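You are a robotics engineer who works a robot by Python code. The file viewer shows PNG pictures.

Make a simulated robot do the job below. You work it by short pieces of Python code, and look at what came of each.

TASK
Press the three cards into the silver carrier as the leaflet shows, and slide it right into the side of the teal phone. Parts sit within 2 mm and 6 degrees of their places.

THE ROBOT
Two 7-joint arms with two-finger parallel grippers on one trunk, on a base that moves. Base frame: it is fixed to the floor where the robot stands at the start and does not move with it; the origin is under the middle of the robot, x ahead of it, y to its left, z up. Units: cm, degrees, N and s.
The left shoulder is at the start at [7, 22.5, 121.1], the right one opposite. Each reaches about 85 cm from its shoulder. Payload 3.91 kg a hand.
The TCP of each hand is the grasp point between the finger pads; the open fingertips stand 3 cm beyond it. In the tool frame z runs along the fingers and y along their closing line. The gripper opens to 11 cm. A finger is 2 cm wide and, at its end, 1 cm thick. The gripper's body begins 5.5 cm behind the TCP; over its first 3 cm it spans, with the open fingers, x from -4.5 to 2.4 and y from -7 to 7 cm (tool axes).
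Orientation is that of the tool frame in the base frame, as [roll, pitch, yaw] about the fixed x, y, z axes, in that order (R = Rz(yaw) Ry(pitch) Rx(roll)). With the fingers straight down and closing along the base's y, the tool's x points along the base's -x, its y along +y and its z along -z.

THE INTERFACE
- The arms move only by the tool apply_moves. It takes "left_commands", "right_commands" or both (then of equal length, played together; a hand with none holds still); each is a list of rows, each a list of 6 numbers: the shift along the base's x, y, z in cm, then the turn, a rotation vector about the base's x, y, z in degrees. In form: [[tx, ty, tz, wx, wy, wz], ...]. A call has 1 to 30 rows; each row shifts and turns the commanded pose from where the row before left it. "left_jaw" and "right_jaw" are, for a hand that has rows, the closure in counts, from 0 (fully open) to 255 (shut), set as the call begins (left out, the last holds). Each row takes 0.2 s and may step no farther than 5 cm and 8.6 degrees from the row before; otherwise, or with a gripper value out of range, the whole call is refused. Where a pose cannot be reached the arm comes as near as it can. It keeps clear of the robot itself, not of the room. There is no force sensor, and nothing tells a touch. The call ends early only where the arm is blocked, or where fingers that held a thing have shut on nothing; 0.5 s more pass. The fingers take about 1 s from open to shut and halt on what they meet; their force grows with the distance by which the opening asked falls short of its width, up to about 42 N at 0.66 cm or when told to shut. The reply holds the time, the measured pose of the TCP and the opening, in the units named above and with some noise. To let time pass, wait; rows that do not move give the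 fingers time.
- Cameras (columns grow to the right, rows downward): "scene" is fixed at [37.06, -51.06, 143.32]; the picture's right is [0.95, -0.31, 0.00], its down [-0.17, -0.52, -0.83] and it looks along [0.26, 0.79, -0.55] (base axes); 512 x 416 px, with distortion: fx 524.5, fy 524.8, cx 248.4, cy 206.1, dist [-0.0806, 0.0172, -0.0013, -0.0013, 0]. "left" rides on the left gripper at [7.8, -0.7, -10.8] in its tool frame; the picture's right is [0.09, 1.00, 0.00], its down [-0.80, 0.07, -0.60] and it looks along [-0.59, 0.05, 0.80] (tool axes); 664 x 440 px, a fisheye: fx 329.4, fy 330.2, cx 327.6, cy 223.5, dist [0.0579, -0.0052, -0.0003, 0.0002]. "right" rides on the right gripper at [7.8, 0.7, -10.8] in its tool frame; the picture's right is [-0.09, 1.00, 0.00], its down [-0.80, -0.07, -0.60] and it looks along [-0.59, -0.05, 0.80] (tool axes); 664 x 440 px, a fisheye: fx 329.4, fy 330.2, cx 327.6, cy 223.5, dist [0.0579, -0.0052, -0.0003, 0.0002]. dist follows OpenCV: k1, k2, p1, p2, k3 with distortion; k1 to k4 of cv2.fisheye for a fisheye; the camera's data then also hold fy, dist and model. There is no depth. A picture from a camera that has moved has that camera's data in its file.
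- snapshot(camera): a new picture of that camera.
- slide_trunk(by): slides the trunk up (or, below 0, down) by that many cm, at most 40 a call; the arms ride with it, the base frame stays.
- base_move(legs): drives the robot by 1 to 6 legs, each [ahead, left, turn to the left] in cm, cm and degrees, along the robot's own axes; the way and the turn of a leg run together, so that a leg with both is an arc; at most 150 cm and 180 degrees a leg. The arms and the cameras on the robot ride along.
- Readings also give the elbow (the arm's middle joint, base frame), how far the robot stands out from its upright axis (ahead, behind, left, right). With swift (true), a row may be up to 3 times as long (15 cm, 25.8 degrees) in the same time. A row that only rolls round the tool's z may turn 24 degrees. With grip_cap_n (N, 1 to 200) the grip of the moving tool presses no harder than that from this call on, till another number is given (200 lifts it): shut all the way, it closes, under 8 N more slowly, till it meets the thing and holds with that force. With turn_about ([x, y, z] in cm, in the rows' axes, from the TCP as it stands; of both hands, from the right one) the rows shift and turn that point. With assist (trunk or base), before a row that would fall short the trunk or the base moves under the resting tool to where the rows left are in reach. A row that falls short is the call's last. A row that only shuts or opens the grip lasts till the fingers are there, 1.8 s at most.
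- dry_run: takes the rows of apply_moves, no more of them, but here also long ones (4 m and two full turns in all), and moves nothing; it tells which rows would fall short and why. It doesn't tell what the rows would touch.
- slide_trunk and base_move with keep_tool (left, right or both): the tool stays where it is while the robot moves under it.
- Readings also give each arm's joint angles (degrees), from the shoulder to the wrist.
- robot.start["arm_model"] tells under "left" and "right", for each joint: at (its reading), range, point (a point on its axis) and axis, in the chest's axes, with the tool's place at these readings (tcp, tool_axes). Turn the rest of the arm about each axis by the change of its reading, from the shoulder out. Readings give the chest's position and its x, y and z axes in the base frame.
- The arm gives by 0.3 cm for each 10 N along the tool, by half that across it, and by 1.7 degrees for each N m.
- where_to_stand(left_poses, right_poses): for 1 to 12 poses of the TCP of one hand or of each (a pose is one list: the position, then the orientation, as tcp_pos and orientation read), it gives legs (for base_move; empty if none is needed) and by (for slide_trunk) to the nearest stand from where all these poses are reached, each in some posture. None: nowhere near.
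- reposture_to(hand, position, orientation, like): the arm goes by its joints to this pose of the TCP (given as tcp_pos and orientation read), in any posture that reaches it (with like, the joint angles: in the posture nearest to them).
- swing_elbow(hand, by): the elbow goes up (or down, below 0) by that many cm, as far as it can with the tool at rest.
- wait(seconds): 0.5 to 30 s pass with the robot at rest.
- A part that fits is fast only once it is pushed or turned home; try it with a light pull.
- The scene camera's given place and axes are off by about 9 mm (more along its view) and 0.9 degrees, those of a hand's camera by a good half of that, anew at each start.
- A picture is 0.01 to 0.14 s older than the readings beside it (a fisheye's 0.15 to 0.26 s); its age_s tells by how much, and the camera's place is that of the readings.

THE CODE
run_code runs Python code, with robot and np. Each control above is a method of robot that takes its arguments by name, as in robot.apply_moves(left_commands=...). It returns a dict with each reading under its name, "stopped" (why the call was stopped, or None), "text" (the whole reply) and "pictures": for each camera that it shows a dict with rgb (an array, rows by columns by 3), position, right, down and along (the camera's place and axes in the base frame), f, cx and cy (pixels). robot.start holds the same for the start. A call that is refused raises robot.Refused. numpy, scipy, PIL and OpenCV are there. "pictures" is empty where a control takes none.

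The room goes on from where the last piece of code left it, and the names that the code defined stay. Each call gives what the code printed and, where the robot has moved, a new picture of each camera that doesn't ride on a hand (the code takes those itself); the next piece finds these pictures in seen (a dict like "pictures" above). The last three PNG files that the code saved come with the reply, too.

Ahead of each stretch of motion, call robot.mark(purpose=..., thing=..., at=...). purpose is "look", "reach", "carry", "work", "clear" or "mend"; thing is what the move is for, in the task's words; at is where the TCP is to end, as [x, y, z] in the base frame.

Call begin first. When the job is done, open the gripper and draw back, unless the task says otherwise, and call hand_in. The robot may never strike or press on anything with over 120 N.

Request:
begin()

```text
The code runs in /workdir/runs/start0.
time: 0.0
left_tcp_pos: [37.5, 23.6, 117.61]
left_orientation: [180.0, -0.1, 179.9]
left_opening: 11.0
left_joint angles: [-11.0, 138.2, 40.9, 120.5, -78.4, 50.6, 148.9]
left_elbow: [12.89, 41.34, 143.62]
right_tcp_pos: [30.29, -5.32, 113.91]
right_orientation: [180.0, -0.2, -180.0]
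right_opening: 11.0
right_joint angles: [136.1, 28.3, -91.9, 127.5, -79.3, 44.1, -167.1]
right_elbow: [26.16, -35.05, 140.86]
trunk travel left (down, up): [-70.6, 23.4]
robot x, y, heading: [-0.02, -0.0, 0.0]
stands out: [42.8, 26.5, 49.4, 40.9]
chest position: [0.38, 0.04, 121.08]
chest axes: [[1.0, 0.0, -0.003], [0.0, 1.0, -0.0007], [0.003, 0.0007, 1.0]]
at 0 s; pictures: scene
```

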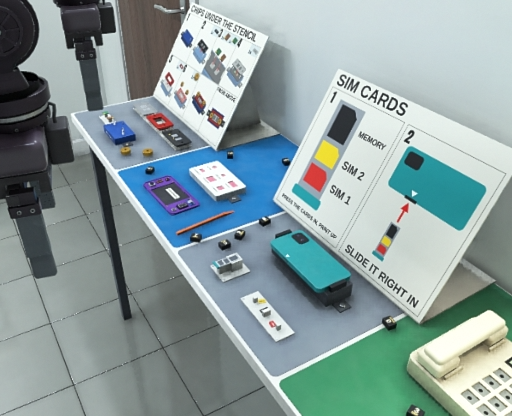

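```python
from PIL import Image
import cv2, json
print(robot.start.keys())
print(robot.start['arm_model'])
for c in ['scene','left','right']:
    r=robot.snapshot(camera=c)
    p=r['pictures'][c]
    print({k:v for k,v in p.items() if k!='rgb'})
    im=Image.fromarray(p['rgb'])
    im.resize((im.width*2,im.height*2),Image.LANCZOS).save(f'{c}0.png')
print(r['text'])
```

```text
dict_keys(['stopped', 'text', 'time', 'left_tcp_pos', 'left_orientation', 'left_opening', 'left_joint angles', 'left_elbow', 'right_tcp_pos', 'right_orientation', 'right_opening', 'right_joint angles', 'right_elbow', 'trunk travel left (down, up)', 'robot x, y, heading', 'stands out', 'chest position', 'chest axes', 'pictures', 'arm_model'])
{'left': {'at': [-11.01, 138.15, 40.87, 120.48, -78.42, 50.64, 148.89], 'range': [[-66.0, 170.0], [-23.0, 147.0], [-147.0, 147.0], [2.0, 144.0], [-84.0, 84.0], [-115.0, 115.0], [-172.0, 172.0]], 'point': [[6.64, 15.42, 0.05], [6.64, 22.42, 0.05], [7.9, 28.42, 6.64], [12.49, 41.44, 22.59], [31.81, 20.48, 20.59], [36.79, 23.48, 15.86], [36.82, 23.49, 10.36]], 'axis': [[0.0, -1.0, -0.0007], [0.9822, 0.0001, -0.188], [-0.1401, -0.6667, -0.7321], [0.5478, 0.5638, -0.6182], [-0.5391, -0.3272, -0.7761], [-0.5168, 0.8561, -0.002], [-0.005, -0.0007, 1.0]], 'slides': [False, False, False, False, False, False, False], 'tcp': [36.89, 23.5, -3.14], 'tool_axes': [[-1.0, 0.0, -0.005], [0.0, 1.0, 0.0007], [0.005, 0.0007, -1.0]]}, 'right': {'at': [136.07, 28.32, -91.9, 127.55, -79.26, 44.05, -167.09], 'range': [[-66.0, 170.0], [-23.0, 147.0], [-147.0, 147.0], [2.0, 144.0], [-84.0, 84.0], [-115.0, 115.0], [-172.0, 172.0]], 'point': [[6.64, -15.58, 0.03], [6.64, -22.58, 0.02], [12.12, -26.86, 5.74], [25.61, -35.07, 19.73], [24.38, -6.63, 17.32], [29.49, -5.46, 11.96], [29.52, -5.45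, 6.46]], 'axis': [[0.0, -1.0, -0.0007], [0.7222, 0.0005, -0.6917], [0.6089, -0.4749, 0.6354], [-0.7109, 0.0287, 0.7027], [0.6972, 0.1596, 0.6989], [-0.223, 0.9748, -0.0001], [0.0049, 0.001, -1.0]], 'slides': [False, False, False, False, False, False, False], 'tcp': [29.59, -5.44, -7.04], 'tool_axes': [[-1.0, 0.0005, -0.0049], [0.0005, 1.0, 0.001], [0.0049, 0.001, -1.0]]}}
{'position': array([ 37.06, -51.06, 143.32]), 'right': array([ 0.9507, -0.31  ,  0.    ]), 'down': array([-0.1709, -0.5239, -0.8345]), 'along': array([ 0.2587,  0.7933, -0.5511]), 'f': 524.5, 'cx': 248.4, 'cy': 206.1, 'fy': 524.8, 'dist': array([-0.0806,  0.0172, -0.0013, -0.0013,  0.    ]), 'model': 'radial', 'age_s': 0.122}
{'position': array([ 29.83,  23.07, 128.61]), 'right': array([-0.0886,  0.996 , -0.002 ]), 'down': array([0.8018, 0.0725, 0.5931]), 'along': array([ 0.5909,  0.051 , -0.8051]), 'f': 329.4, 'cx': 327.6, 'cy': 223.5, 'fy': 330.2, 'dist': array([ 0.0579, -0.0052, -0.0003,  0.0002]), 'model': 'fisheye', 'age_s': 0.18}
{'position': array([ 22.55,  -4.62, 124.84]), 'right': array([ 8.830e-02,  9.961e-01, -2.000e-04]), 'down': array([ 0.8021, -0.0709,  0.593 ]), 'along': array([ 0.5907, -0.0525, -0.8052]), 'f': 329.4, 'cx': 327.6, 'cy': 223.5, 'fy': 330.2, 'dist': array([ 0.0579, -0.0052, -0.0003,  0.0002]), 'model': 'fisheye', 'age_s': 0.183}
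taken
at 0 s; pictures: scene0.png, left0.png, right0.png
```

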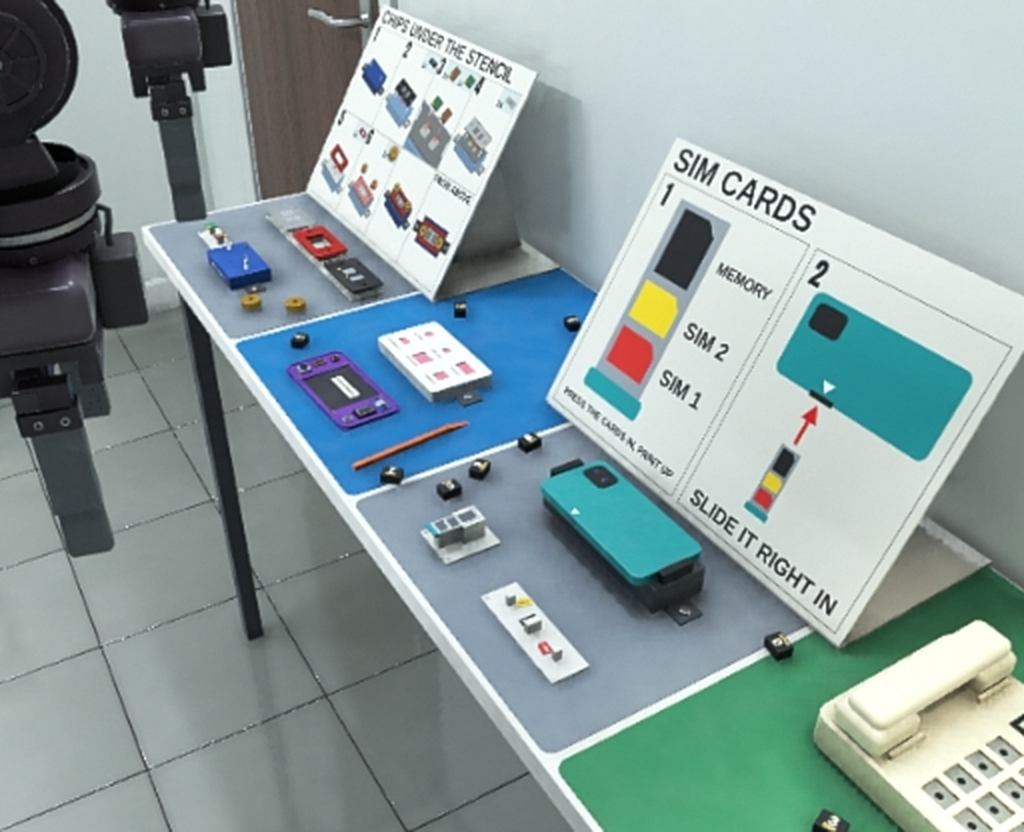

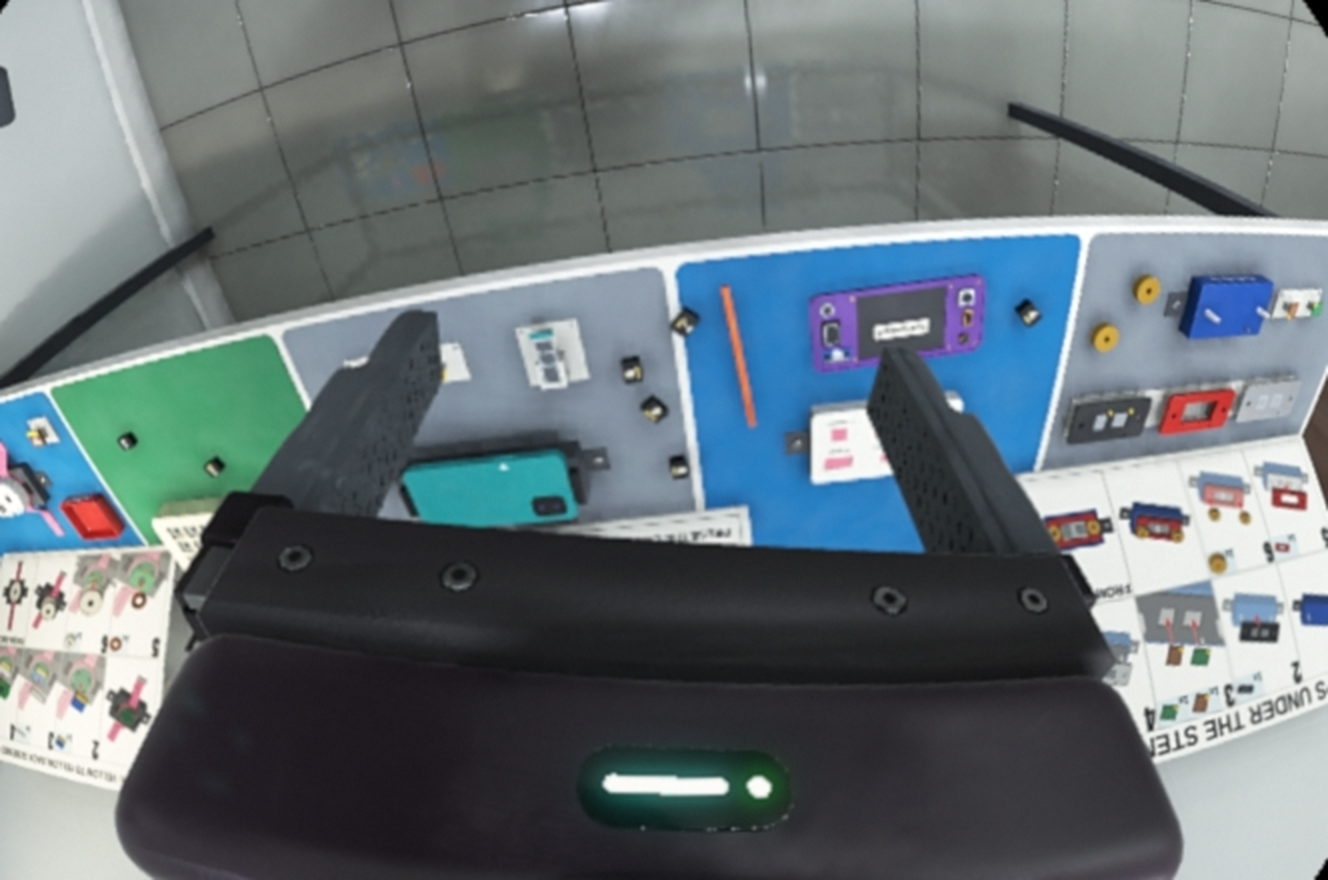

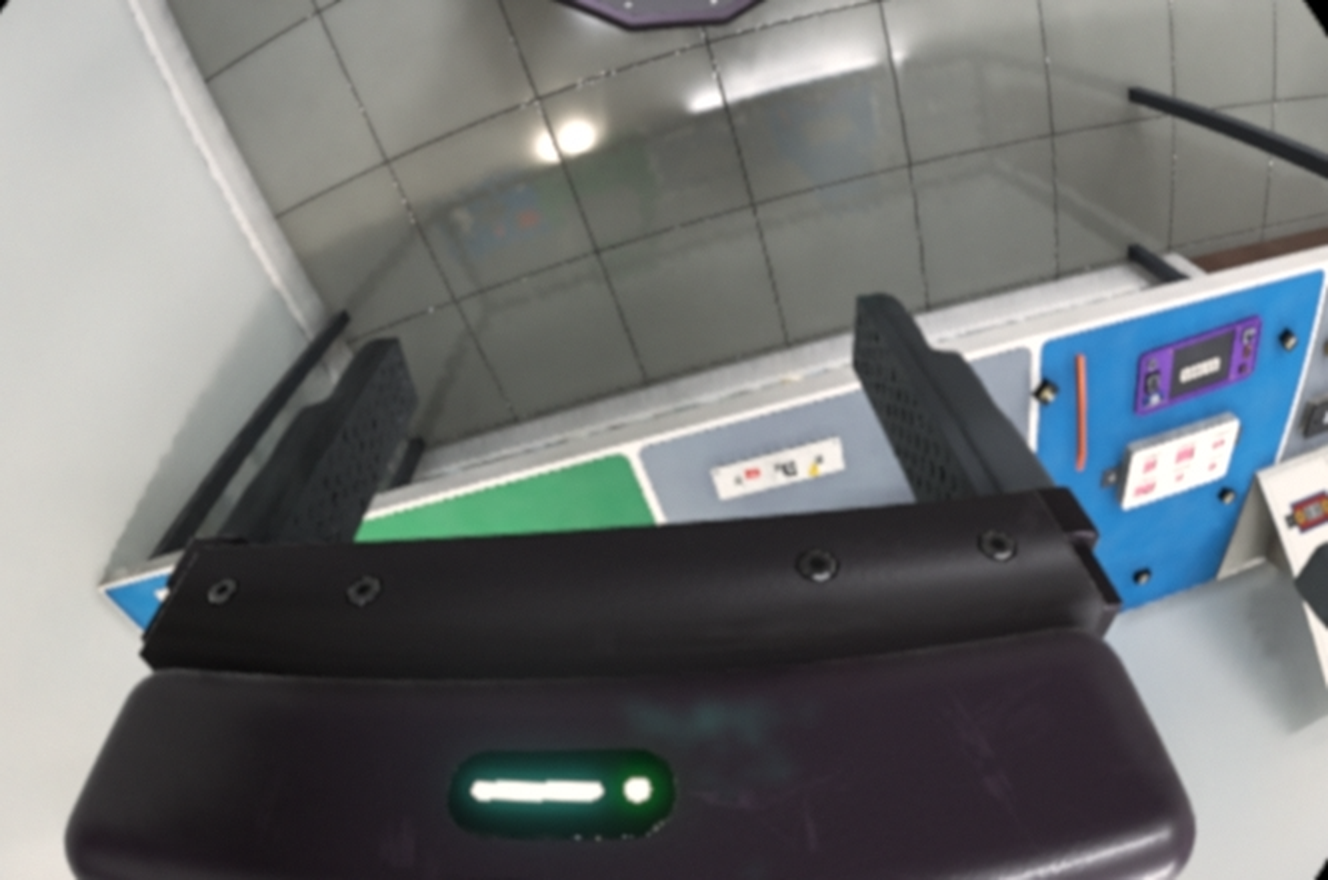

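```python
from scipy.spatial.transform import Rotation as Rot
def snap(c,n=1):
    ims=[]
    for i in range(n):
        r=robot.snapshot(camera=c); p=r['pictures'][c]; ims.append(p['rgb'].astype(np.float32))
    p=dict(p); p['rgb']=np.mean(ims,0); p['r']={k:v for k,v in r.items() if k not in('pictures',)}
    return p
def KD(p):
    return np.array([[p['f'],0,p['cx']],[0,p['fy'],p['cy']],[0,0,1.]]),np.array(p['dist'],float)
def Rc(p): return np.array([p['right'],p['down'],p['along']]).T
def ray(p,uv):
    K,D=KD(p); pts=np.array(uv,float).reshape(-1,1,2)
    n=(cv2.fisheye.undistortPoints(pts,K,D) if p['model']=='fisheye' else cv2.undistortPoints(pts,K,D)).reshape(-1,2)
    d=np.c_[n,np.ones(len(n))]@Rc(p).T
    return (d/np.linalg.norm(d,axis=1,keepdims=True)).squeeze()
def proj(p,X):
    K,D=KD(p); Xc=((np.array(X,float).reshape(-1,3)-p['position'])@Rc(p)).reshape(-1,1,3)
    z=np.zeros(3)
    u=(cv2.fisheye.projectPoints(Xc,z,z,K,D)[0] if p['model']=='fisheye' else cv2.projectPoints(Xc,z,z,K,D)[0])
    return u.reshape(-1,2).squeeze()
def onz(p,uv,z):
    d=ray(p,uv).reshape(-1,3); t=(z-p['position'][2])/d[:,2]
    return (p['position']+d*t[:,None]).squeeze()
def tri(obs):
    A=np.zeros((3,3));b=np.zeros(3)
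    for p,uv in obs:
        d=ray(p,uv);M=np.eye(3)-np.outer(d,d);A+=M;b+=M@p['position']
    X=np.linalg.solve(A,b)
    return X,[np.round(proj(p,X)-uv,1) for p,uv in obs]
from PIL import ImageDraw
def crop(p,box,s,name,grid=10,pts=None,gain=1):
    x0,y0,x1,y1=box
    a=np.clip(p['rgb'][y0:y1,x0:x1]*gain,0,255).astype(np.uint8)
    im=Image.fromarray(a).resize(((x1-x0)*s,(y1-y0)*s),Image.BICUBIC)
    d=ImageDraw.Draw(im)
    if grid:
        for x in range((x0//grid+1)*grid,x1,grid):
            X=(x-x0+.5)*s; d.line([X,0,X,8],fill=(255,255,0)); d.text((X+2,8),str(x),fill=(255,0,255))
        for y in range((y0//grid+1)*grid,y1,grid):
            Y=(y-y0+.5)*s; d.line([0,Y,8,Y],fill=(255,255,0)); d.text((10,Y-5),str(y),fill=(255,0,255))
    if pts is not None:
        for u in np.array(pts).reshape(-1,2):
            X=(u[0]-x0+.5)*s;Y=(u[1]-y0+.5)*s; d.ellipse([X-2,Y-2,X+2,Y+2],outline=(255,0,0))
    im.save(name)
S0=snap('scene',8);L0=snap('left',8);R0=snap('right',8)
crop(S0,(195,220,365,350),7,'a.png')
crop(S0,(270,60,512,330),4,'b.png',grid=20)
crop(L0,(160,130,340,280),6,'c.png')
```

```text
at 0 s; pictures: a.png, b.png, c.png
```

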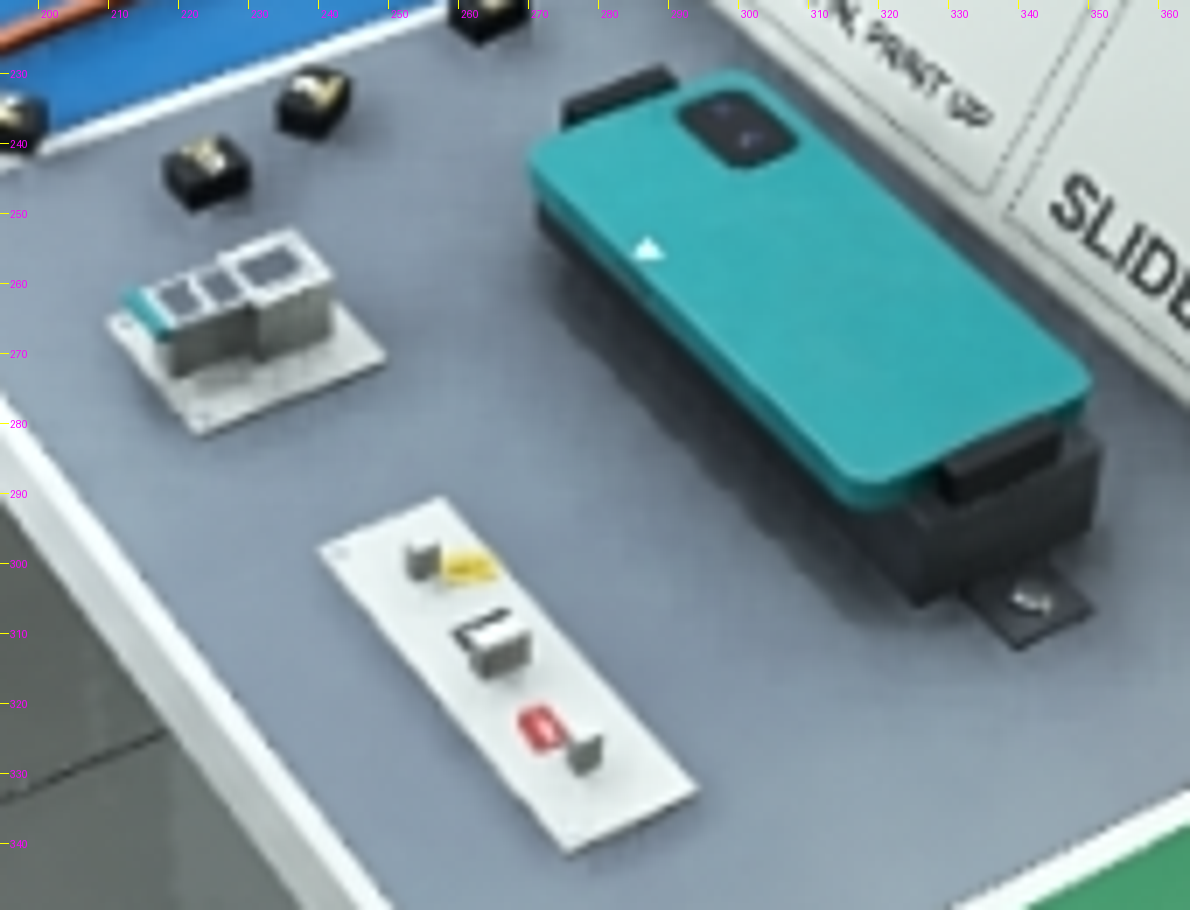

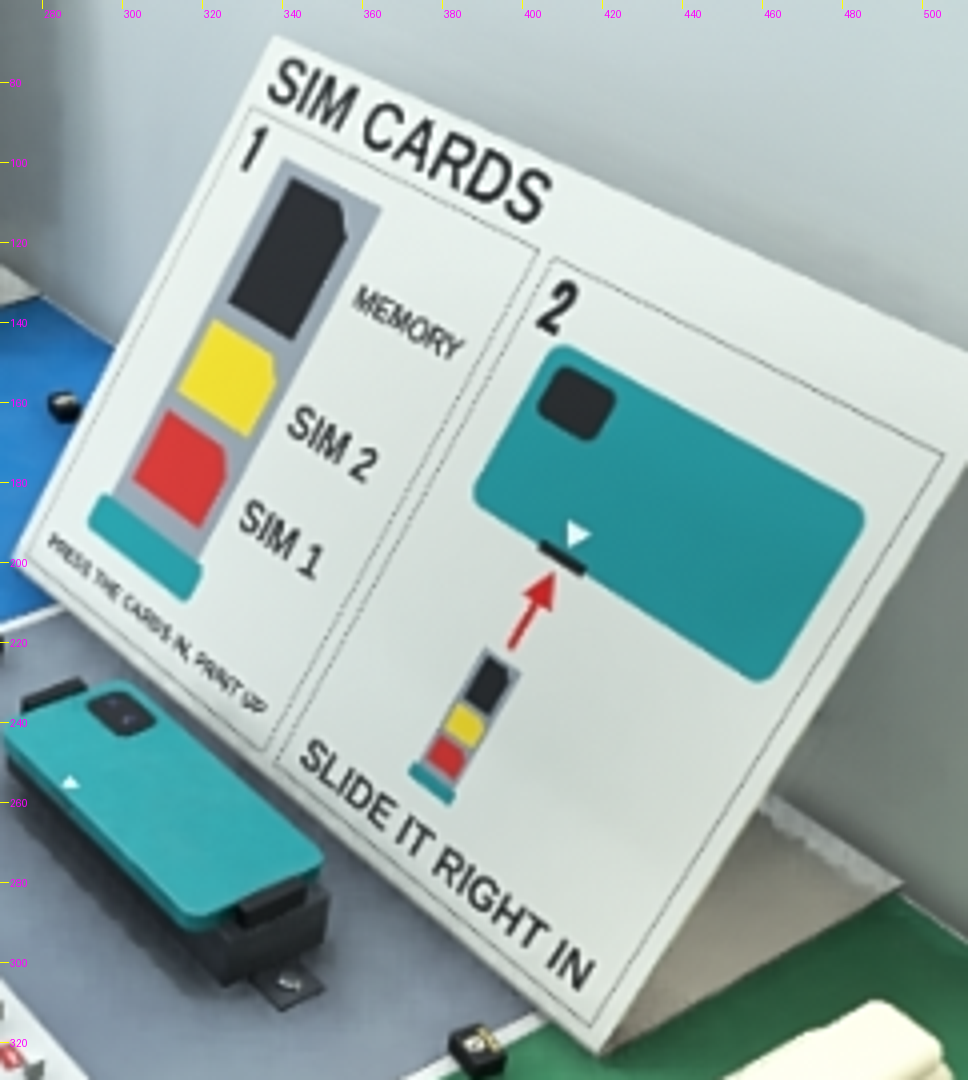

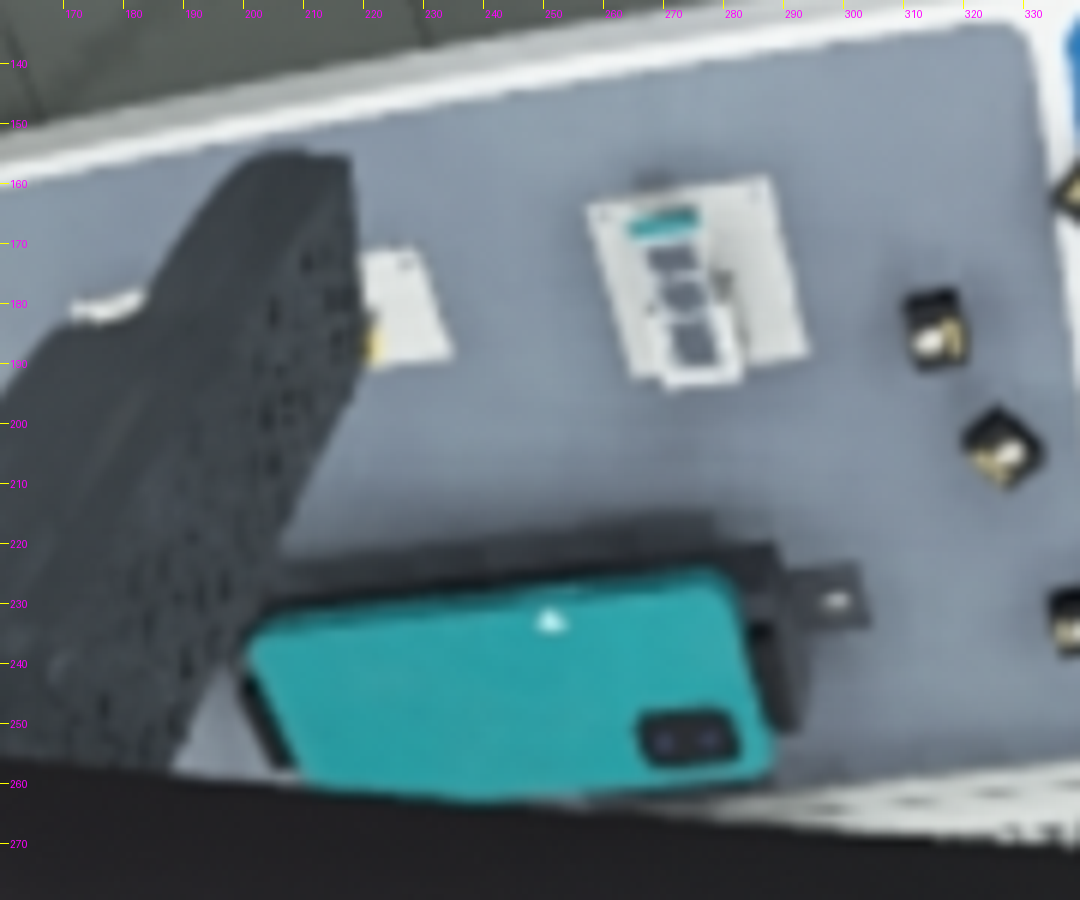

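```python
crop(R0,(345,205,435,265),12,'a.png')
crop(S0,(232,285,300,347),14,'b.png',grid=5)
crop(S0,(205,245,255,287),20,'c.png',grid=5)
for n,o in dict(tri=[(S0,(287,255.3)),(L0,(251.2,233.2))],
  plateNL=[(S0,(209.5,264.8)),(L0,(287.8,158.5))],
  plateNR=[(S0,(223,282)),(L0,(256.8,163.3))],
  plateFR=[(S0,(249.7,270.3)),(L0,(264.5,192.5))],
  cap=[(S0,(215.5,263.8)),(L0,(270,166.8))],
  pock3=[(S0,(233,257.3)),(L0,(275.3,187))],
  strFL=[(S0,(257.3,290.3)),(L0,(235,189))],
  strNL=[(S0,(239.5,298)),(L0,(228.5,170.5))],
  lens=[(S0,(300,238)),(L0,(274.3,252.7))],
  ).items():
    print(n,*tri(o))
```

```text
tri [64.57063719 13.40871666 86.58468134] [array([-2.5,  2.7]), array([0.4, 3.8])]
plateNL [52.13179683 18.95022703 83.41144619] [array([-2.9,  2.1]), array([0.4, 4.1])]
plateNR [53.30293029 14.11078323 83.2070622 ] [array([-2.6,  2. ]), array([0.4, 3.5])]
plateFR [58.45263577 15.29041814 83.40713004] [array([-2.6,  2.3]), array([0.4, 3.7])]
cap [52.67943946 16.52683855 85.42693985] [array([-2.8,  2.2]), array([0.4, 4. ])]
pock3 [56.08070556 17.32517665 85.37410549] [array([-2.5,  2.2]), array([0.4, 3.7])]
strFL [58.2087597  10.32477256 83.19245868] [array([-2.5,  2.1]), array([0.4, 3.3])]
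strNL [54.82615741  9.48042727 83.22638195] [array([-2.6,  2. ]), array([0.4, 3.3])]
lens [68.5850625  17.24359026 86.54069934] [array([-2.4,  2.8]), array([0.4, 3.8])]
at 0 s; pictures: a.png, b.png, c.png
```

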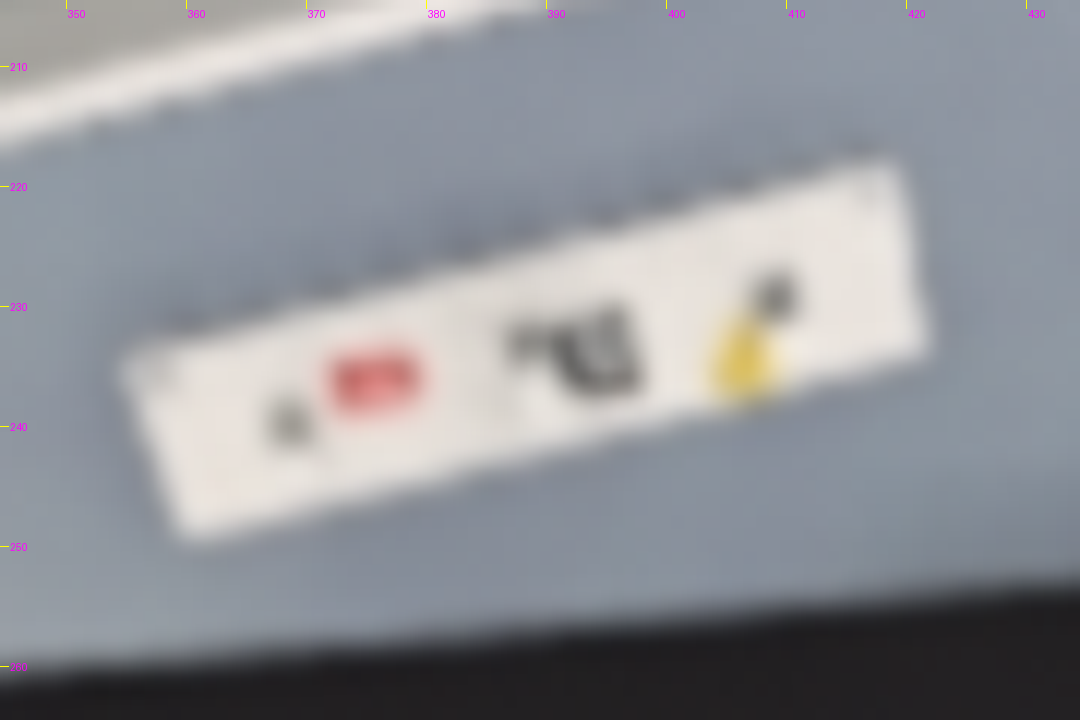

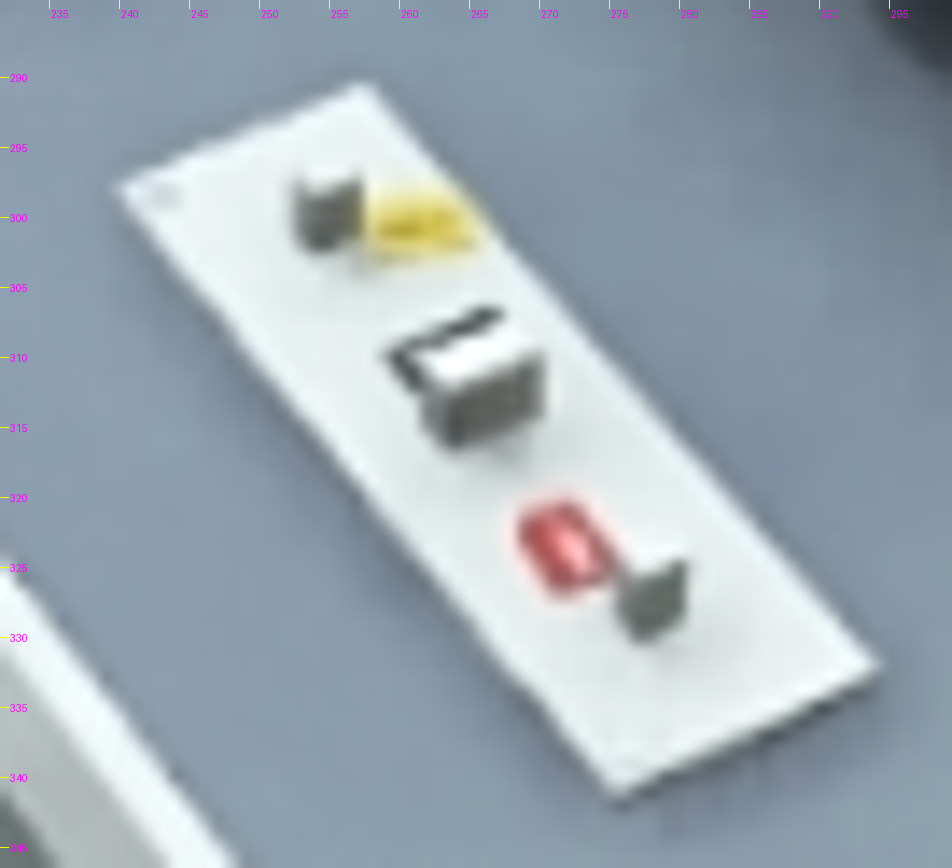

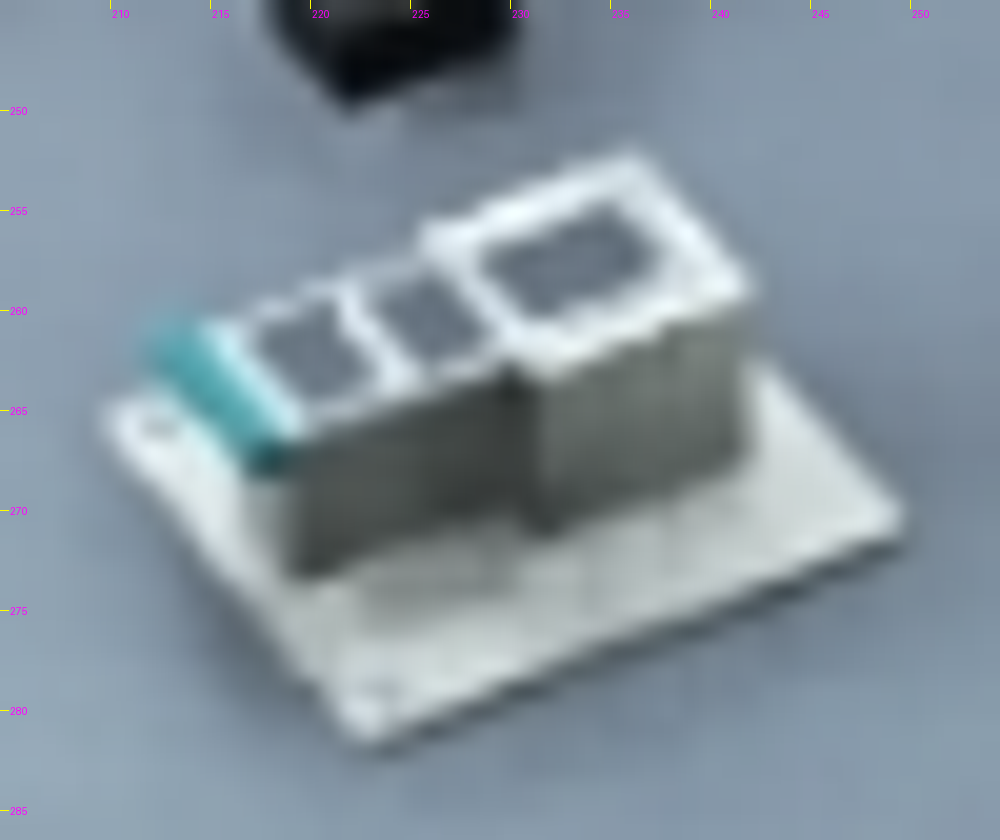

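```python
for n,o in dict(yel=[(S0,(261,300.7)),(R0,(406.3,235))],red=[(S0,(271.8,323.7)),(R0,(375.7,236.2))],
 sNL=[(S0,(239.5,298)),(R0,(419.3,217.5))],sFL=[(S0,(257.3,290.3)),(R0,(422.3,234))],sNR=[(S0,(275.5,341.8)),(R0,(354,234.3))],sFR=[(S0,(294.5,332)),(R0,(359.7,250))]).items():
    print(n,*tri(o))
print(robot.where_to_stand(left_poses=[[56,2,86,180,0,193],[56,8,86,180,0,150],[53,17,88,180,0,193],[64,13,88,180,0,193],[56,8,86,180,0,100],[56,8,86,180,0,13]]))
print(robot.dry_run(left_commands=[[18,-18,-22,0,0,13],[0,0,-9,0,0,0],[-2,11,2,0,0,0],[11,-4,0,0,0,0]])['text'])
print(robot.dry_run(right_commands=[[25,10,-19,0,0,13],[0,0,-9,0,0,0],[-2,12,2,0,0,0],[11,-4,0,0,0,0]])['text'])
```

```text
yel [57.03097971  5.70023258 84.37994696] [array([-3.8,  6.8]), array([3.6, 6.6])]
red [56.98502487  0.69742836 84.18468185] [array([-4.3,  7.1]), array([3.6, 6.8])]
sNL [54.04174847  7.72557015 83.99679576] [array([-4.1,  6.8]), array([3.8, 7. ])]
sFL [57.38288596  8.50297029 84.02174352] [array([-3.7,  6.7]), array([3.6, 6.6])]
sNR [56.25728014 -2.81069656 84.1830503 ] [array([-4.5,  7.1]), array([3.5, 6.7])]
sFR [59.61945893 -1.9862814  84.23434687] [array([-4.1,  7.2]), array([3.4, 6.5])]
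{'stopped': None, 'text': 'legs: [[7.5, 0.0, 0.0]]\nby: 0.0', 'legs': [[7.5, 0.0, 0.0]], 'by': 0.0, 'pictures': {}}
left hand would fall short: row 1, 2, 3, 4 (row 1: joint 2, 5 at its end (1 is at the shoulder); short by 15.4 cm and 6.0 degrees; another posture of the arm reaches the last pose; with assist the robot looks for a place from which the rows are in reach)
right hand would fall short: row 1, 2, 3, 4 (row 1: joint 3, 7 at its end (1 is at the shoulder); short by 7.6 cm and 3.0 degrees; no clear posture reaches the last pose from here; it does with the base 7.1 cm ahead and 7.1 to the left; it does with the tool turned by [25.0, -16.0, 0.0] degrees about the base axes; with assist the robot looks for a place from which the rows are in reach)
at 0 s; pictures: scene
```

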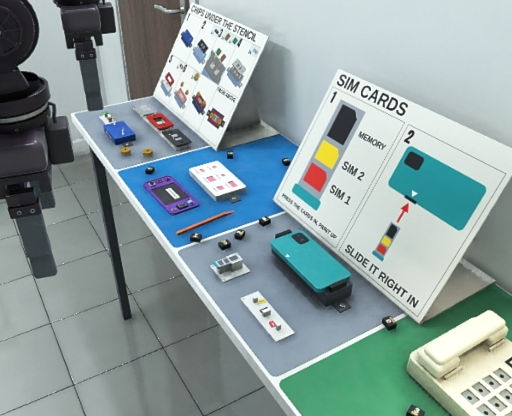

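```python
from scipy.optimize import least_squares
AM=robot.start['arm_model']
def fk(h,q,full=False):
    m=AM[h];R=np.eye(3);t=np.zeros(3);pts=[]
    for i in range(7):
        a=np.array(m['axis'][i]);a/=np.linalg.norm(a);p=np.array(m['point'][i])
        pts.append(R@p+t)
        Ri=Rot.from_rotvec(a*np.radians(q[i]-m['at'][i])).as_matrix()
        t=R@(p-Ri@p)+t;R=R@Ri
    P=R@np.array(m['tcp'])+t;T=R@np.array(m['tool_axes']).T
    return (P,T,np.array(pts)) if full else (P,T)
def RPY(o): return Rot.from_euler('xyz',o,degrees=True).as_matrix()
def ik(h,P,T,q0,w=0.3):
    rg=np.array(AM[h]['range']);mid=rg.mean(1);half=(rg[:,1]-rg[:,0])/2
    def f(q):
        p,t=fk(h,q)
        return np.r_[(p-P)*3,Rot.from_matrix(t@T.T).as_rotvec()*100,w*((q-mid)/half)**3]
    s=least_squares(f,np.clip(q0,rg[:,0]+.1,rg[:,1]-.1),bounds=(rg[:,0],rg[:,1]))
    return s.x,np.linalg.norm(s.fun[:6])
np.set_printoptions(precision=2,suppress=True,linewidth=160)
rng=np.random.default_rng(0)
for h in ['left','right']:
  rg=np.array(AM[h]['range'])
  for ch in [[0.4,0,121],[10.4,0,121],[10.4,0,131]]:
    print(h,ch)
    sols=[]
    for k in range(14):
        q,e=ik(h,np.array([56,5,87])-ch,RPY([180,0,193]),rng.uniform(rg[:,0],rg[:,1]))
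        if e<.3 and not any(np.abs(q-s).max()<8 for s in sols):
            sols.append(q);print('  ',q.round(0),fk(h,q,True)[2][3]+ch)
```

```text
left [0.4, 0, 121]
   [  32.   -7.  -26.   76.   24. -109.   15.] [24.25 18.   96.8 ]
   [  92.    9. -111.   64.  -72.   11.  160.] [ 37.    25.03 121.46]
left [10.4, 0, 121]
   [ 81.  21. -93.  90. -84.  -8. 172.] [ 45.42  31.31 116.63]
left [10.4, 0, 131]
   [  74.   18. -101.   81.  -72.  -13.  165.] [ 44.95  29.72 122.57]
right [0.4, 0, 121]
   [  91.  -12. -116.   45.  -72.   19.  137.] [ 36.06 -14.71 120.84]
   [  37.  -18.  -29.   63.   19. -104.    1.] [ 25.56 -12.54  99.57]
right [10.4, 0, 121]
   [  95.   -0. -111.   79.  -70.    8.  157.] [ 46.99 -20.62 122.79]
   [  23.   -9.  -42.   88.   24. -113.    7.] [ 30.16 -16.57  94.64]
right [10.4, 0, 131]
   [ 16. -11. -37.  78.  14. -97.  11.] [ 26.94 -15.85 103.44]
   [  75.   -1. -105.   66.  -71.   -8.  144.] [ 45.88 -19.97 122.91]
at 0 s; pictures: none, as the robot has not moved
```

```python
poses=[[57,1,87,193],[57,1,87,103],[57,1,87,283],[57,6,87,150],[57,4,96,193],[53,16.5,88.5,193],[53,16.5,88.5,103],[56,17,92,193],[63.5,13,88.5,193],[63.5,13,95,193]]
for ch in [[0.4,0,121],[0.4,0,126],[8.4,0,131],[10.4,0,134],[10.4,-6,134]]:
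    print(ch);q=np.array([32,-7,-26,76,24,-109,15.])
    for P in poses:
        q1,e=ik('left',np.array(P[:3])-ch,RPY([180,0,P[3]]),q)
        print('  ',P,q1.round(0),round(e,2),fk('left',q1,True)[2][3]+ch)
```

```text
[0.4, 0, 121]
   [57, 1, 87, 193] [  35.  -12.  -27.   69.   25. -107.   18.] 0.0 [25.52 15.53 98.35]
   [57, 1, 87, 103] [  35.  -12.  -26.   69.   23. -107.  -71.] 0.0 [25.43 15.5  98.29]
   [57, 1, 87, 283] [  37.  -11.  -30.   67.   33. -107.  101.] 0.0 [25.97 15.63 98.7 ]
   [57, 6, 87, 150] [  33.   -7.  -24.   74.   24. -109.  -29.] 0.0 [24.78 18.09 97.16]
   [57, 4, 96, 193] [  38.  -13.  -16.   77.   -0. -115.   33.] 5.96 [26.53 15.24 99.31]
   [53, 16.5, 88.5, 193] [  21.   -3.   -7.   94.    0. -115.   20.] 0.46 [19.84 20.79 93.89]
   [53, 16.5, 88.5, 103] [  21.   -3.   -7.   94.    0. -115.  -70.] 0.46 [19.84 20.79 93.89]
   [56, 17, 92, 193] [  29.   -3.   -5.   88.   -0. -115.   19.] 4.3 [23.21 20.64 95.76]
   [63.5, 13, 88.5, 193] [  43.   -6.  -13.   60.   21. -105.    6.] 0.0 [ 29.02  19.09 100.8 ]
   [63.5, 13, 95, 193] [  47.   -5.  -14.   65.   19. -113.    9.] 0.0 [ 30.37  19.56 102.3 ]
[0.4, 0, 126]
   [57, 1, 87, 193] [ 32. -13. -22.  65.  11. -99.  28.] 0.0 [ 24.14  15.11 102.42]
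   [57, 1, 87, 103] [ 32. -13. -22.  65.   9. -99. -61.] 0.0 [ 24.1   15.13 102.39]
   [57, 1, 87, 283] [ 34. -13. -26.  62.  30. -99. 102.] 0.0 [ 24.7   14.77 102.95]
   [57, 6, 87, 150] [  30.   -8.  -22.   69.   22. -101.  -28.] 0.0 [ 23.55  17.4  101.43]
   [57, 4, 96, 193] [  36.   -8.  -26.   75.   23. -114.   17.] 0.0 [ 26.16  17.38 103.4 ]
   [53, 16.5, 88.5, 193] [  20.    2.  -15.   89.   21. -109.    6.] 0.0 [19.09 22.84 98.5 ]
   [53, 16.5, 88.5, 103] [  19.    1.  -14.   89.   18. -108.  -82.] 0.0 [18.94 22.58 98.44]
   [56, 17, 92, 193] [  27.    1.  -13.   84.   19. -112.    7.] 0.0 [ 22.39  22.52 100.19]
   [63.5, 13, 88.5, 193] [ 47.  -4.   1.  46. -49. -95.  65.] 0.0 [ 30.33  20.13 107.16]
   [63.5, 13, 95, 193] [  44.   -5.  -14.   61.   21. -107.    6.] 0.0 [ 29.3   19.25 106.09]
[8.4, 0, 131]
   [57, 1, 87, 193] [ 17.  -7. -31.  79.  19. -98.  25.] 0.0 [ 25.46  17.54 103.27]
   [57, 1, 87, 103] [ 17.  -7. -30.  79.  17. -98. -63.] 0.0 [ 25.38  17.53 103.24]
   [57, 1, 87, 283] [ 19.  -8. -34.  77.  35. -98. 103.] 0.0 [ 26.23  17.4  103.6 ]
   [57, 6, 87, 150] [ 15.  -3. -27.  84.  24. -99. -27.] 0.0 [ 24.4   19.7  102.61]
   [57, 4, 96, 193] [  21.   -3.  -31.   92.   22. -113.   23.] 0.0 [ 27.25  19.98 103.68]
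   [53, 16.5, 88.5, 193] [   4.    5.  -17.  101.   25. -104.    6.] 0.0 [ 18.93  24.39 101.3 ]
   [53, 16.5, 88.5, 103] [   3.    4.  -16.  101.   21. -104.  -82.] 0.0 [ 18.72  24.07 101.25]
   [56, 17, 92, 193] [  10.    4.  -15.   99.   21. -109.    7.] 0.0 [ 22.26  24.07 101.91]
   [63.5, 13, 88.5, 193] [ 23.  -3. -16.  74.  23. -99.   6.] 0.0 [ 28.77  20.12 104.4 ]
   [63.5, 13, 95, 193] [  26.   -1.  -18.   82.   22. -109.    9.] 0.0 [ 30.03  21.23 105.01]
[10.4, 0, 134]
   [57, 1, 87, 193] [ 13.  -7. -29.  80.   8. -94.  35.] 0.0 [ 25.29  18.02 105.47]
   [57, 1, 87, 103] [ 12.  -7. -29.  80.   7. -94. -54.] 0.0 [ 25.27  18.03 105.47]
   [57, 1, 87, 283] [ 14.  -7. -34.  77.  34. -94. 104.] 0.0 [ 26.09  17.47 105.81]
   [57, 6, 87, 150] [ 10.  -3. -27.  84.  19. -95. -22.] 0.0 [ 24.08  19.84 104.93]
   [57, 4, 96, 193] [  16.   -1.  -32.   94.   23. -109.   23.] 0.0 [ 26.93  20.61 105.71]
   [53, 16.5, 88.5, 193] [ -1.   5. -18. 100.  28. -99.   4.] 0.0 [ 18.68  24.32 104.09]
   [53, 16.5, 88.5, 103] [ -1.   4. -16. 101.  22. -99. -83.] 0.0 [ 18.36  23.96 104.05]
   [56, 17, 92, 193] [   5.    5.  -16.   99.   24. -105.    6.] 0.0 [ 21.84  24.27 104.43]
   [63.5, 13, 88.5, 193] [ 18.  -3. -15.  76.  17. -95.  11.] 0.0 [ 28.44  20.15 106.32]
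   [63.5, 13, 95, 193] [  21.   -1.  -19.   84.   24. -106.    8.] 0.0 [ 29.74  21.5  106.81]
[10.4, -6, 134]
   [57, 1, 87, 193] [ 10.  -3. -26.  85.  21. -95.  18.] 0.0 [ 23.87  14.17 104.85]
   [57, 1, 87, 103] [  9.  -3. -25.  85.  16. -95. -68.] 0.0 [ 23.69  14.16 104.82]
   [57, 1, 87, 283] [ 11.  -3. -29.  83.  35. -95.  97.] 0.0 [ 24.6   14.07 105.04]
   [57, 6, 87, 150] [  7.  -0. -21.  88.  25. -96. -34.] 0.0 [ 22.85  15.6  104.56]
   [57, 4, 96, 193] [  12.    2.  -25.   99.   21. -110.   17.] 0.0 [ 25.2   16.73 105.11]
   [53, 16.5, 88.5, 193] [  -2.    5.   -9.  101.   29. -100.   -7.] 0.0 [ 17.95  18.76 104.09]
   [53, 16.5, 88.5, 103] [ -3.   4.  -6. 102.  21. -99. -91.] 0.0 [ 17.54  18.09 104.03]
   [56, 17, 92, 193] [   4.    5.   -8.  100.   24. -105.   -3.] 0.0 [ 21.15  19.05 104.38]
   [63.5, 13, 88.5, 193] [ 18.  -1.  -9.  78.  23. -96.  -1.] 0.0 [ 28.06  15.78 106.08]
   [63.5, 13, 95, 193] [  19.    2.  -12.   86.   22. -106.    2.] 0.0 [ 28.94  17.21 106.45]
at 0 s; pictures: none, as the robot has not moved
```

```python
ch=np.array([6.4,0,128.]);q0=np.array(AM['left']['at'])
for P,o in [([54,6,96],[180,0,193]),([52,9,102],[180,10,193]),([52,9,102],[180,-10,193])]:
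    q1,e=ik('left',np.array(P)-ch,RPY(o),np.array([32,-7,-26,76,24,-109,15.]))
    print(P,o,q1,e,RPY(o)[:,2])
    for s in np.linspace(0,1,11):
        p,T,pts=fk('left',q0+(q1-q0)*s,True);print('   ',p+ch,T[:,2],pts[3]+ch)
```

```text
[54, 6, 96] [180, 0, 193] [  15.99   -6.4   -20.92   98.99    0.   -115.     34.85] 3.489826649794479 [-0.  0. -1.]
    [ 43.29  23.5  124.86] [ 0.01  0.   -1.  ] [ 18.89  41.44 150.59]
    [ 49.92  27.34 124.8 ] [ 0.29 -0.15 -0.94] [ 17.16  46.73 145.25]
    [ 55.81  31.7  124.47] [ 0.56 -0.23 -0.8 ] [ 15.81  50.42 138.65]
    [ 60.53  36.43 123.1 ] [ 0.76 -0.2  -0.62] [ 15.05  52.25 131.25]
    [ 63.83  40.75 119.89] [ 0.88 -0.08 -0.47] [ 14.96  52.09 123.59]
    [ 65.67  43.36 114.55] [ 0.9   0.1  -0.43] [ 15.57  49.95 116.23]
    [ 66.15  42.84 107.61] [ 0.83  0.25 -0.49] [ 16.77  45.97 109.73]
    [ 65.37  38.29 100.48] [ 0.7   0.31 -0.64] [ 18.39  40.41 104.56]
    [63.26 29.73 95.  ] [ 0.51  0.27 -0.81] [ 20.18  33.65 101.09]
    [59.63 18.27 92.9 ] [ 0.28  0.15 -0.95] [21.86 26.14 99.55]
    [54.29  5.88 95.19] [ 0.02 -0.01 -1.  ] [ 23.12  18.39 100.01]
[52, 9, 102] [180, 10, 193] [  12.22    1.06  -23.41  115.32    0.   -115.     36.16] 7.924050245012939 [ 0.17  0.04 -0.98]
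    [ 43.29  23.5  124.86] [ 0.01  0.   -1.  ] [ 18.89  41.44 150.59]
    [ 49.18  26.99 123.81] [ 0.27 -0.14 -0.95] [ 17.32  46.51 145.53]
    [ 54.49  30.22 122.69] [ 0.52 -0.22 -0.83] [ 16.04  50.13 139.32]
    [ 58.87  33.28 121.21] [ 0.72 -0.22 -0.66] [ 15.19  52.1  132.34]
    [ 62.07  35.94 118.89] [ 0.85 -0.13 -0.51] [ 14.89  52.28 125.05]
    [ 63.92  37.54 115.35] [ 0.91  0.01 -0.42] [ 15.16  50.66 117.93]
    [ 64.42  37.17 110.68] [ 0.88  0.17 -0.44] [ 15.95  47.32 111.45]
    [ 63.58  34.02 105.57] [ 0.79  0.27 -0.55] [ 17.14  42.48 106.03]
    [ 61.38  27.81 101.24] [ 0.65  0.27 -0.71] [ 18.57  36.43 102.03]
    [57.73 19.02 99.08] [ 0.45  0.18 -0.87] [20.03 29.53 99.68]
    [ 52.51   8.99 100.2 ] [ 0.22  0.02 -0.98] [21.28 22.21 99.13]
[52, 9, 102] [180, -10, 193] [  13.16   -8.69  -14.24  102.12   -0.01 -115.     29.3 ] 28.349727058328163 [-0.17 -0.04 -0.98]
    [ 43.29  23.5  124.86] [ 0.01  0.   -1.  ] [ 18.89  41.44 150.59]
    [ 49.83  27.03 124.82] [ 0.3  -0.16 -0.94] [ 17.22  46.79 145.15]
    [ 55.69  31.06 124.7 ] [ 0.56 -0.24 -0.79] [ 15.87  50.49 138.44]
    [ 60.39  35.62 123.74] [ 0.77 -0.22 -0.6 ] [ 15.05  52.28 130.93]
    [ 63.65  40.07 121.03] [ 0.89 -0.09 -0.45] [ 14.84  52.03 123.16]
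    [ 65.38  43.13 116.12] [ 0.91  0.09 -0.39] [ 15.26  49.76 115.73]
    [ 65.71  43.32 109.35] [ 0.85  0.25 -0.46] [ 16.24  45.61 109.18]
    [ 64.78  39.51 102.05] [ 0.72  0.32 -0.62] [ 17.62  39.87 104.  ]
    [62.6  31.52 96.12] [ 0.52  0.27 -0.81] [ 19.17  32.94 100.56]
    [59.07 20.3  93.5 ] [ 0.28  0.11 -0.95] [20.64 25.28 99.1 ]
    [54.02  7.84 95.42] [ 0.01 -0.09 -1.  ] [21.75 17.43 99.71]
at 0 s; pictures: none, as the robot has not moved
```

```python
q1,e=ik('left',np.array([46,4,97])-[0.4,0,132],RPY([180,0,193]),np.array([32,-7,-26,76,24,-109,15.]));print(q1,e)
robot.mark(purpose='reach',thing='the cards',at=[54,4,97])
r=robot.slide_trunk(by=11)
r=robot.reposture_to(hand='left',position=[46,4,97],orientation=[180,0,-167],like=[float(x) for x in q1]);print(r['text'])
if r['stopped'] is None:
    L1=snap('left',6)
    r=robot.base_move(legs=[[8,0,0]]);print(r['text'])
    L2=snap('left',6)
    crop(L1,(0,0,664,440),2,'a.png',grid=50);crop(L2,(0,0,664,440),2,'b.png',grid=50)
```

```text
[  16.19   -0.72  -32.82   98.71   20.37 -114.28   26.22] 0.001684900152335176
Traceback (most recent call last):
  File "code8", line 5, in <module>
    r=robot.reposture_to(hand='left',position=[46,4,97],orientation=[180,0,-167],like=[float(x) for x in q1]);print(r['text'])
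Refused: it found no way there; nothing moved
at 2 s; pictures: scene
```

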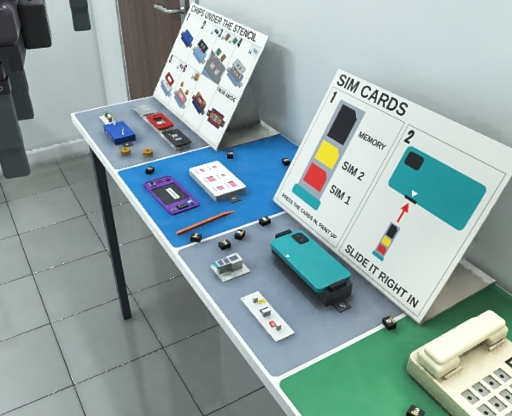

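```python
L1=snap('left',6);R1=snap('right',6)
ch=np.array([0.4,0,132.]);P0=fk('left',q0)[0]+ch
for P,o in [([46,4,97],[180,0,193]),([48,12,99],[180,15,193]),([48,18,100],[180,20,193]),([48,18,104],[180,30,193]),([48,24,102],[180,20,193])]:
    q1,e=ik('left',np.array(P)-ch,RPY(o),np.array([32,-7,-26,76,24,-109,15.]))
    ps=np.array([fk('left',q0+(q1-q0)*s)[0]+ch for s in np.linspace(0,1,21)])
    d=(P-P0)/np.linalg.norm(P-P0);dev=np.linalg.norm(np.cross(ps-P0,d),axis=1).max()
    print(P,o,q1,round(e,2),'dev',dev,'minz',ps[:,2].min(),'maxx',ps[:,0].max())
```

```text
[46, 4, 97] [180, 0, 193] [  16.19   -0.72  -32.82   98.71   20.37 -114.28   26.22] 0.0 dev 33.479078966305785 minz 95.09600561529247 maxx 61.08543047854801
[48, 12, 99] [180, 15, 193] [  10.96   10.46  -28.59  111.24   17.53 -105.42   24.93] 0.0 dev 27.067570496510573 minz 98.99971225920075 maxx 59.917367635330514
[48, 18, 100] [180, 20, 193] [   5.44   14.52  -21.34  117.32   20.64 -101.45   16.24] 0.0 dev 24.283102280810297 minz 99.99973615083152 maxx 59.280192025951926
[48, 18, 104] [180, 30, 193] [  6.23  22.4  -26.04 124.72  20.84 -98.09  23.27] 0.0 dev 20.528296575976366 minz 103.99973386053384 maxx 58.205508473169246
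[48, 24, 102] [180, 20, 193] [   3.76   13.21  -10.43  119.72   23.14 -103.88    3.37] 0.0 dev 24.617256258969224 minz 101.99970168305094 maxx 59.099430435463475
at 2 s; pictures: none, as the robot has not moved
```

```python
Pg=[47,5,96];og=[180,6,-167]
q1,e=ik('left',np.array(Pg)-ch,RPY(og),np.array([32,-7,-26,76,24,-109,15.]));print(q1,e)
qm=(q0+q1)/2;pm,Tm=fk('left',qm);om=Rot.from_matrix(Tm).as_euler('xyz',degrees=True)
fl=lambda a:[float(x) for x in a]
robot.mark(purpose='reach',thing='the cards',at=[55,5,96])
r=robot.reposture_to(hand='left',position=fl(pm+ch),orientation=fl(om),like=fl(qm));print(r['stopped'],r['left_joint angles'])
r=robot.reposture_to(hand='left',position=Pg,orientation=og,like=fl(q1));print(r['text'])
if r['stopped'] is None:
    L2=snap('left',6)
    r=robot.base_move(legs=[[8,0,0]]);print(r['text'])
    L3=snap('left',6)
    crop(L2,(0,0,664,440),2,'a.png',grid=50);crop(L3,(0,0,664,440),2,'b.png',grid=50)
```

```text
[  14.96    2.51  -34.49  100.21   20.17 -108.28   27.53] 0.0013421000772188012
None [1.1, 68.3, 5.7, 111.1, -30.5, -29.4, 87.0]
time: 9.1
left_tcp_pos: [47.0, 5.01, 96.04]
left_orientation: [179.9, 5.9, -166.9]
left_opening: 11.0
left_joint angles: [14.8, 2.7, -34.5, 101.0, 19.3, -108.6, 28.4]
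left_elbow: [16.35, 22.64, 103.7]
right_tcp_pos: [30.3, -5.39, 124.89]
right_orientation: [180.0, -0.2, -180.0]
right_opening: 11.0
right_joint angles: [136.2, 28.3, -91.9, 127.5, -79.3, 44.3, -167.1]
right_elbow: [25.93, -35.1, 151.95]
trunk travel left (down, up): [-81.6, 12.4]
robot x, y, heading: [-0.02, -0.0, 0.0]
stands out: [51.1, 26.5, 29.4, 41.0]
chest position: [0.32, -0.03, 132.05]
chest axes: [[1.0, 0.0, -0.0033], [0.0, 1.0, 0.0004], [0.0033, -0.0004, 1.0]]
time: 10.9
left_tcp_pos: [55.12, 5.08, 95.97]
left_orientation: [179.9, 5.9, -167.0]
left_opening: 11.0
left_joint angles: [14.8, 2.7, -34.6, 101.1, 19.3, -108.6, 28.5]
left_elbow: [24.12, 22.82, 103.48]
right_tcp_pos: [38.42, -5.38, 124.81]
right_orientation: [180.0, -0.3, 179.9]
right_opening: 11.0
right_joint angles: [136.2, 28.3, -91.8, 127.6, -79.3, 44.3, -166.9]
right_elbow: [33.96, -34.98, 151.73]
trunk travel left (down, up): [-81.6, 12.4]
robot x, y, heading: [7.61, -0.16, -0.1]
stands out: [51.2, 26.5, 29.5, 41.0]
chest position: [8.58, -0.08, 132.0]
chest axes: [[1.0, 0.0, -0.0041], [0.0, 1.0, 0.0004], [0.0041, -0.0004, 1.0]]
at 11 s; pictures: scene, a.png, b.png
```

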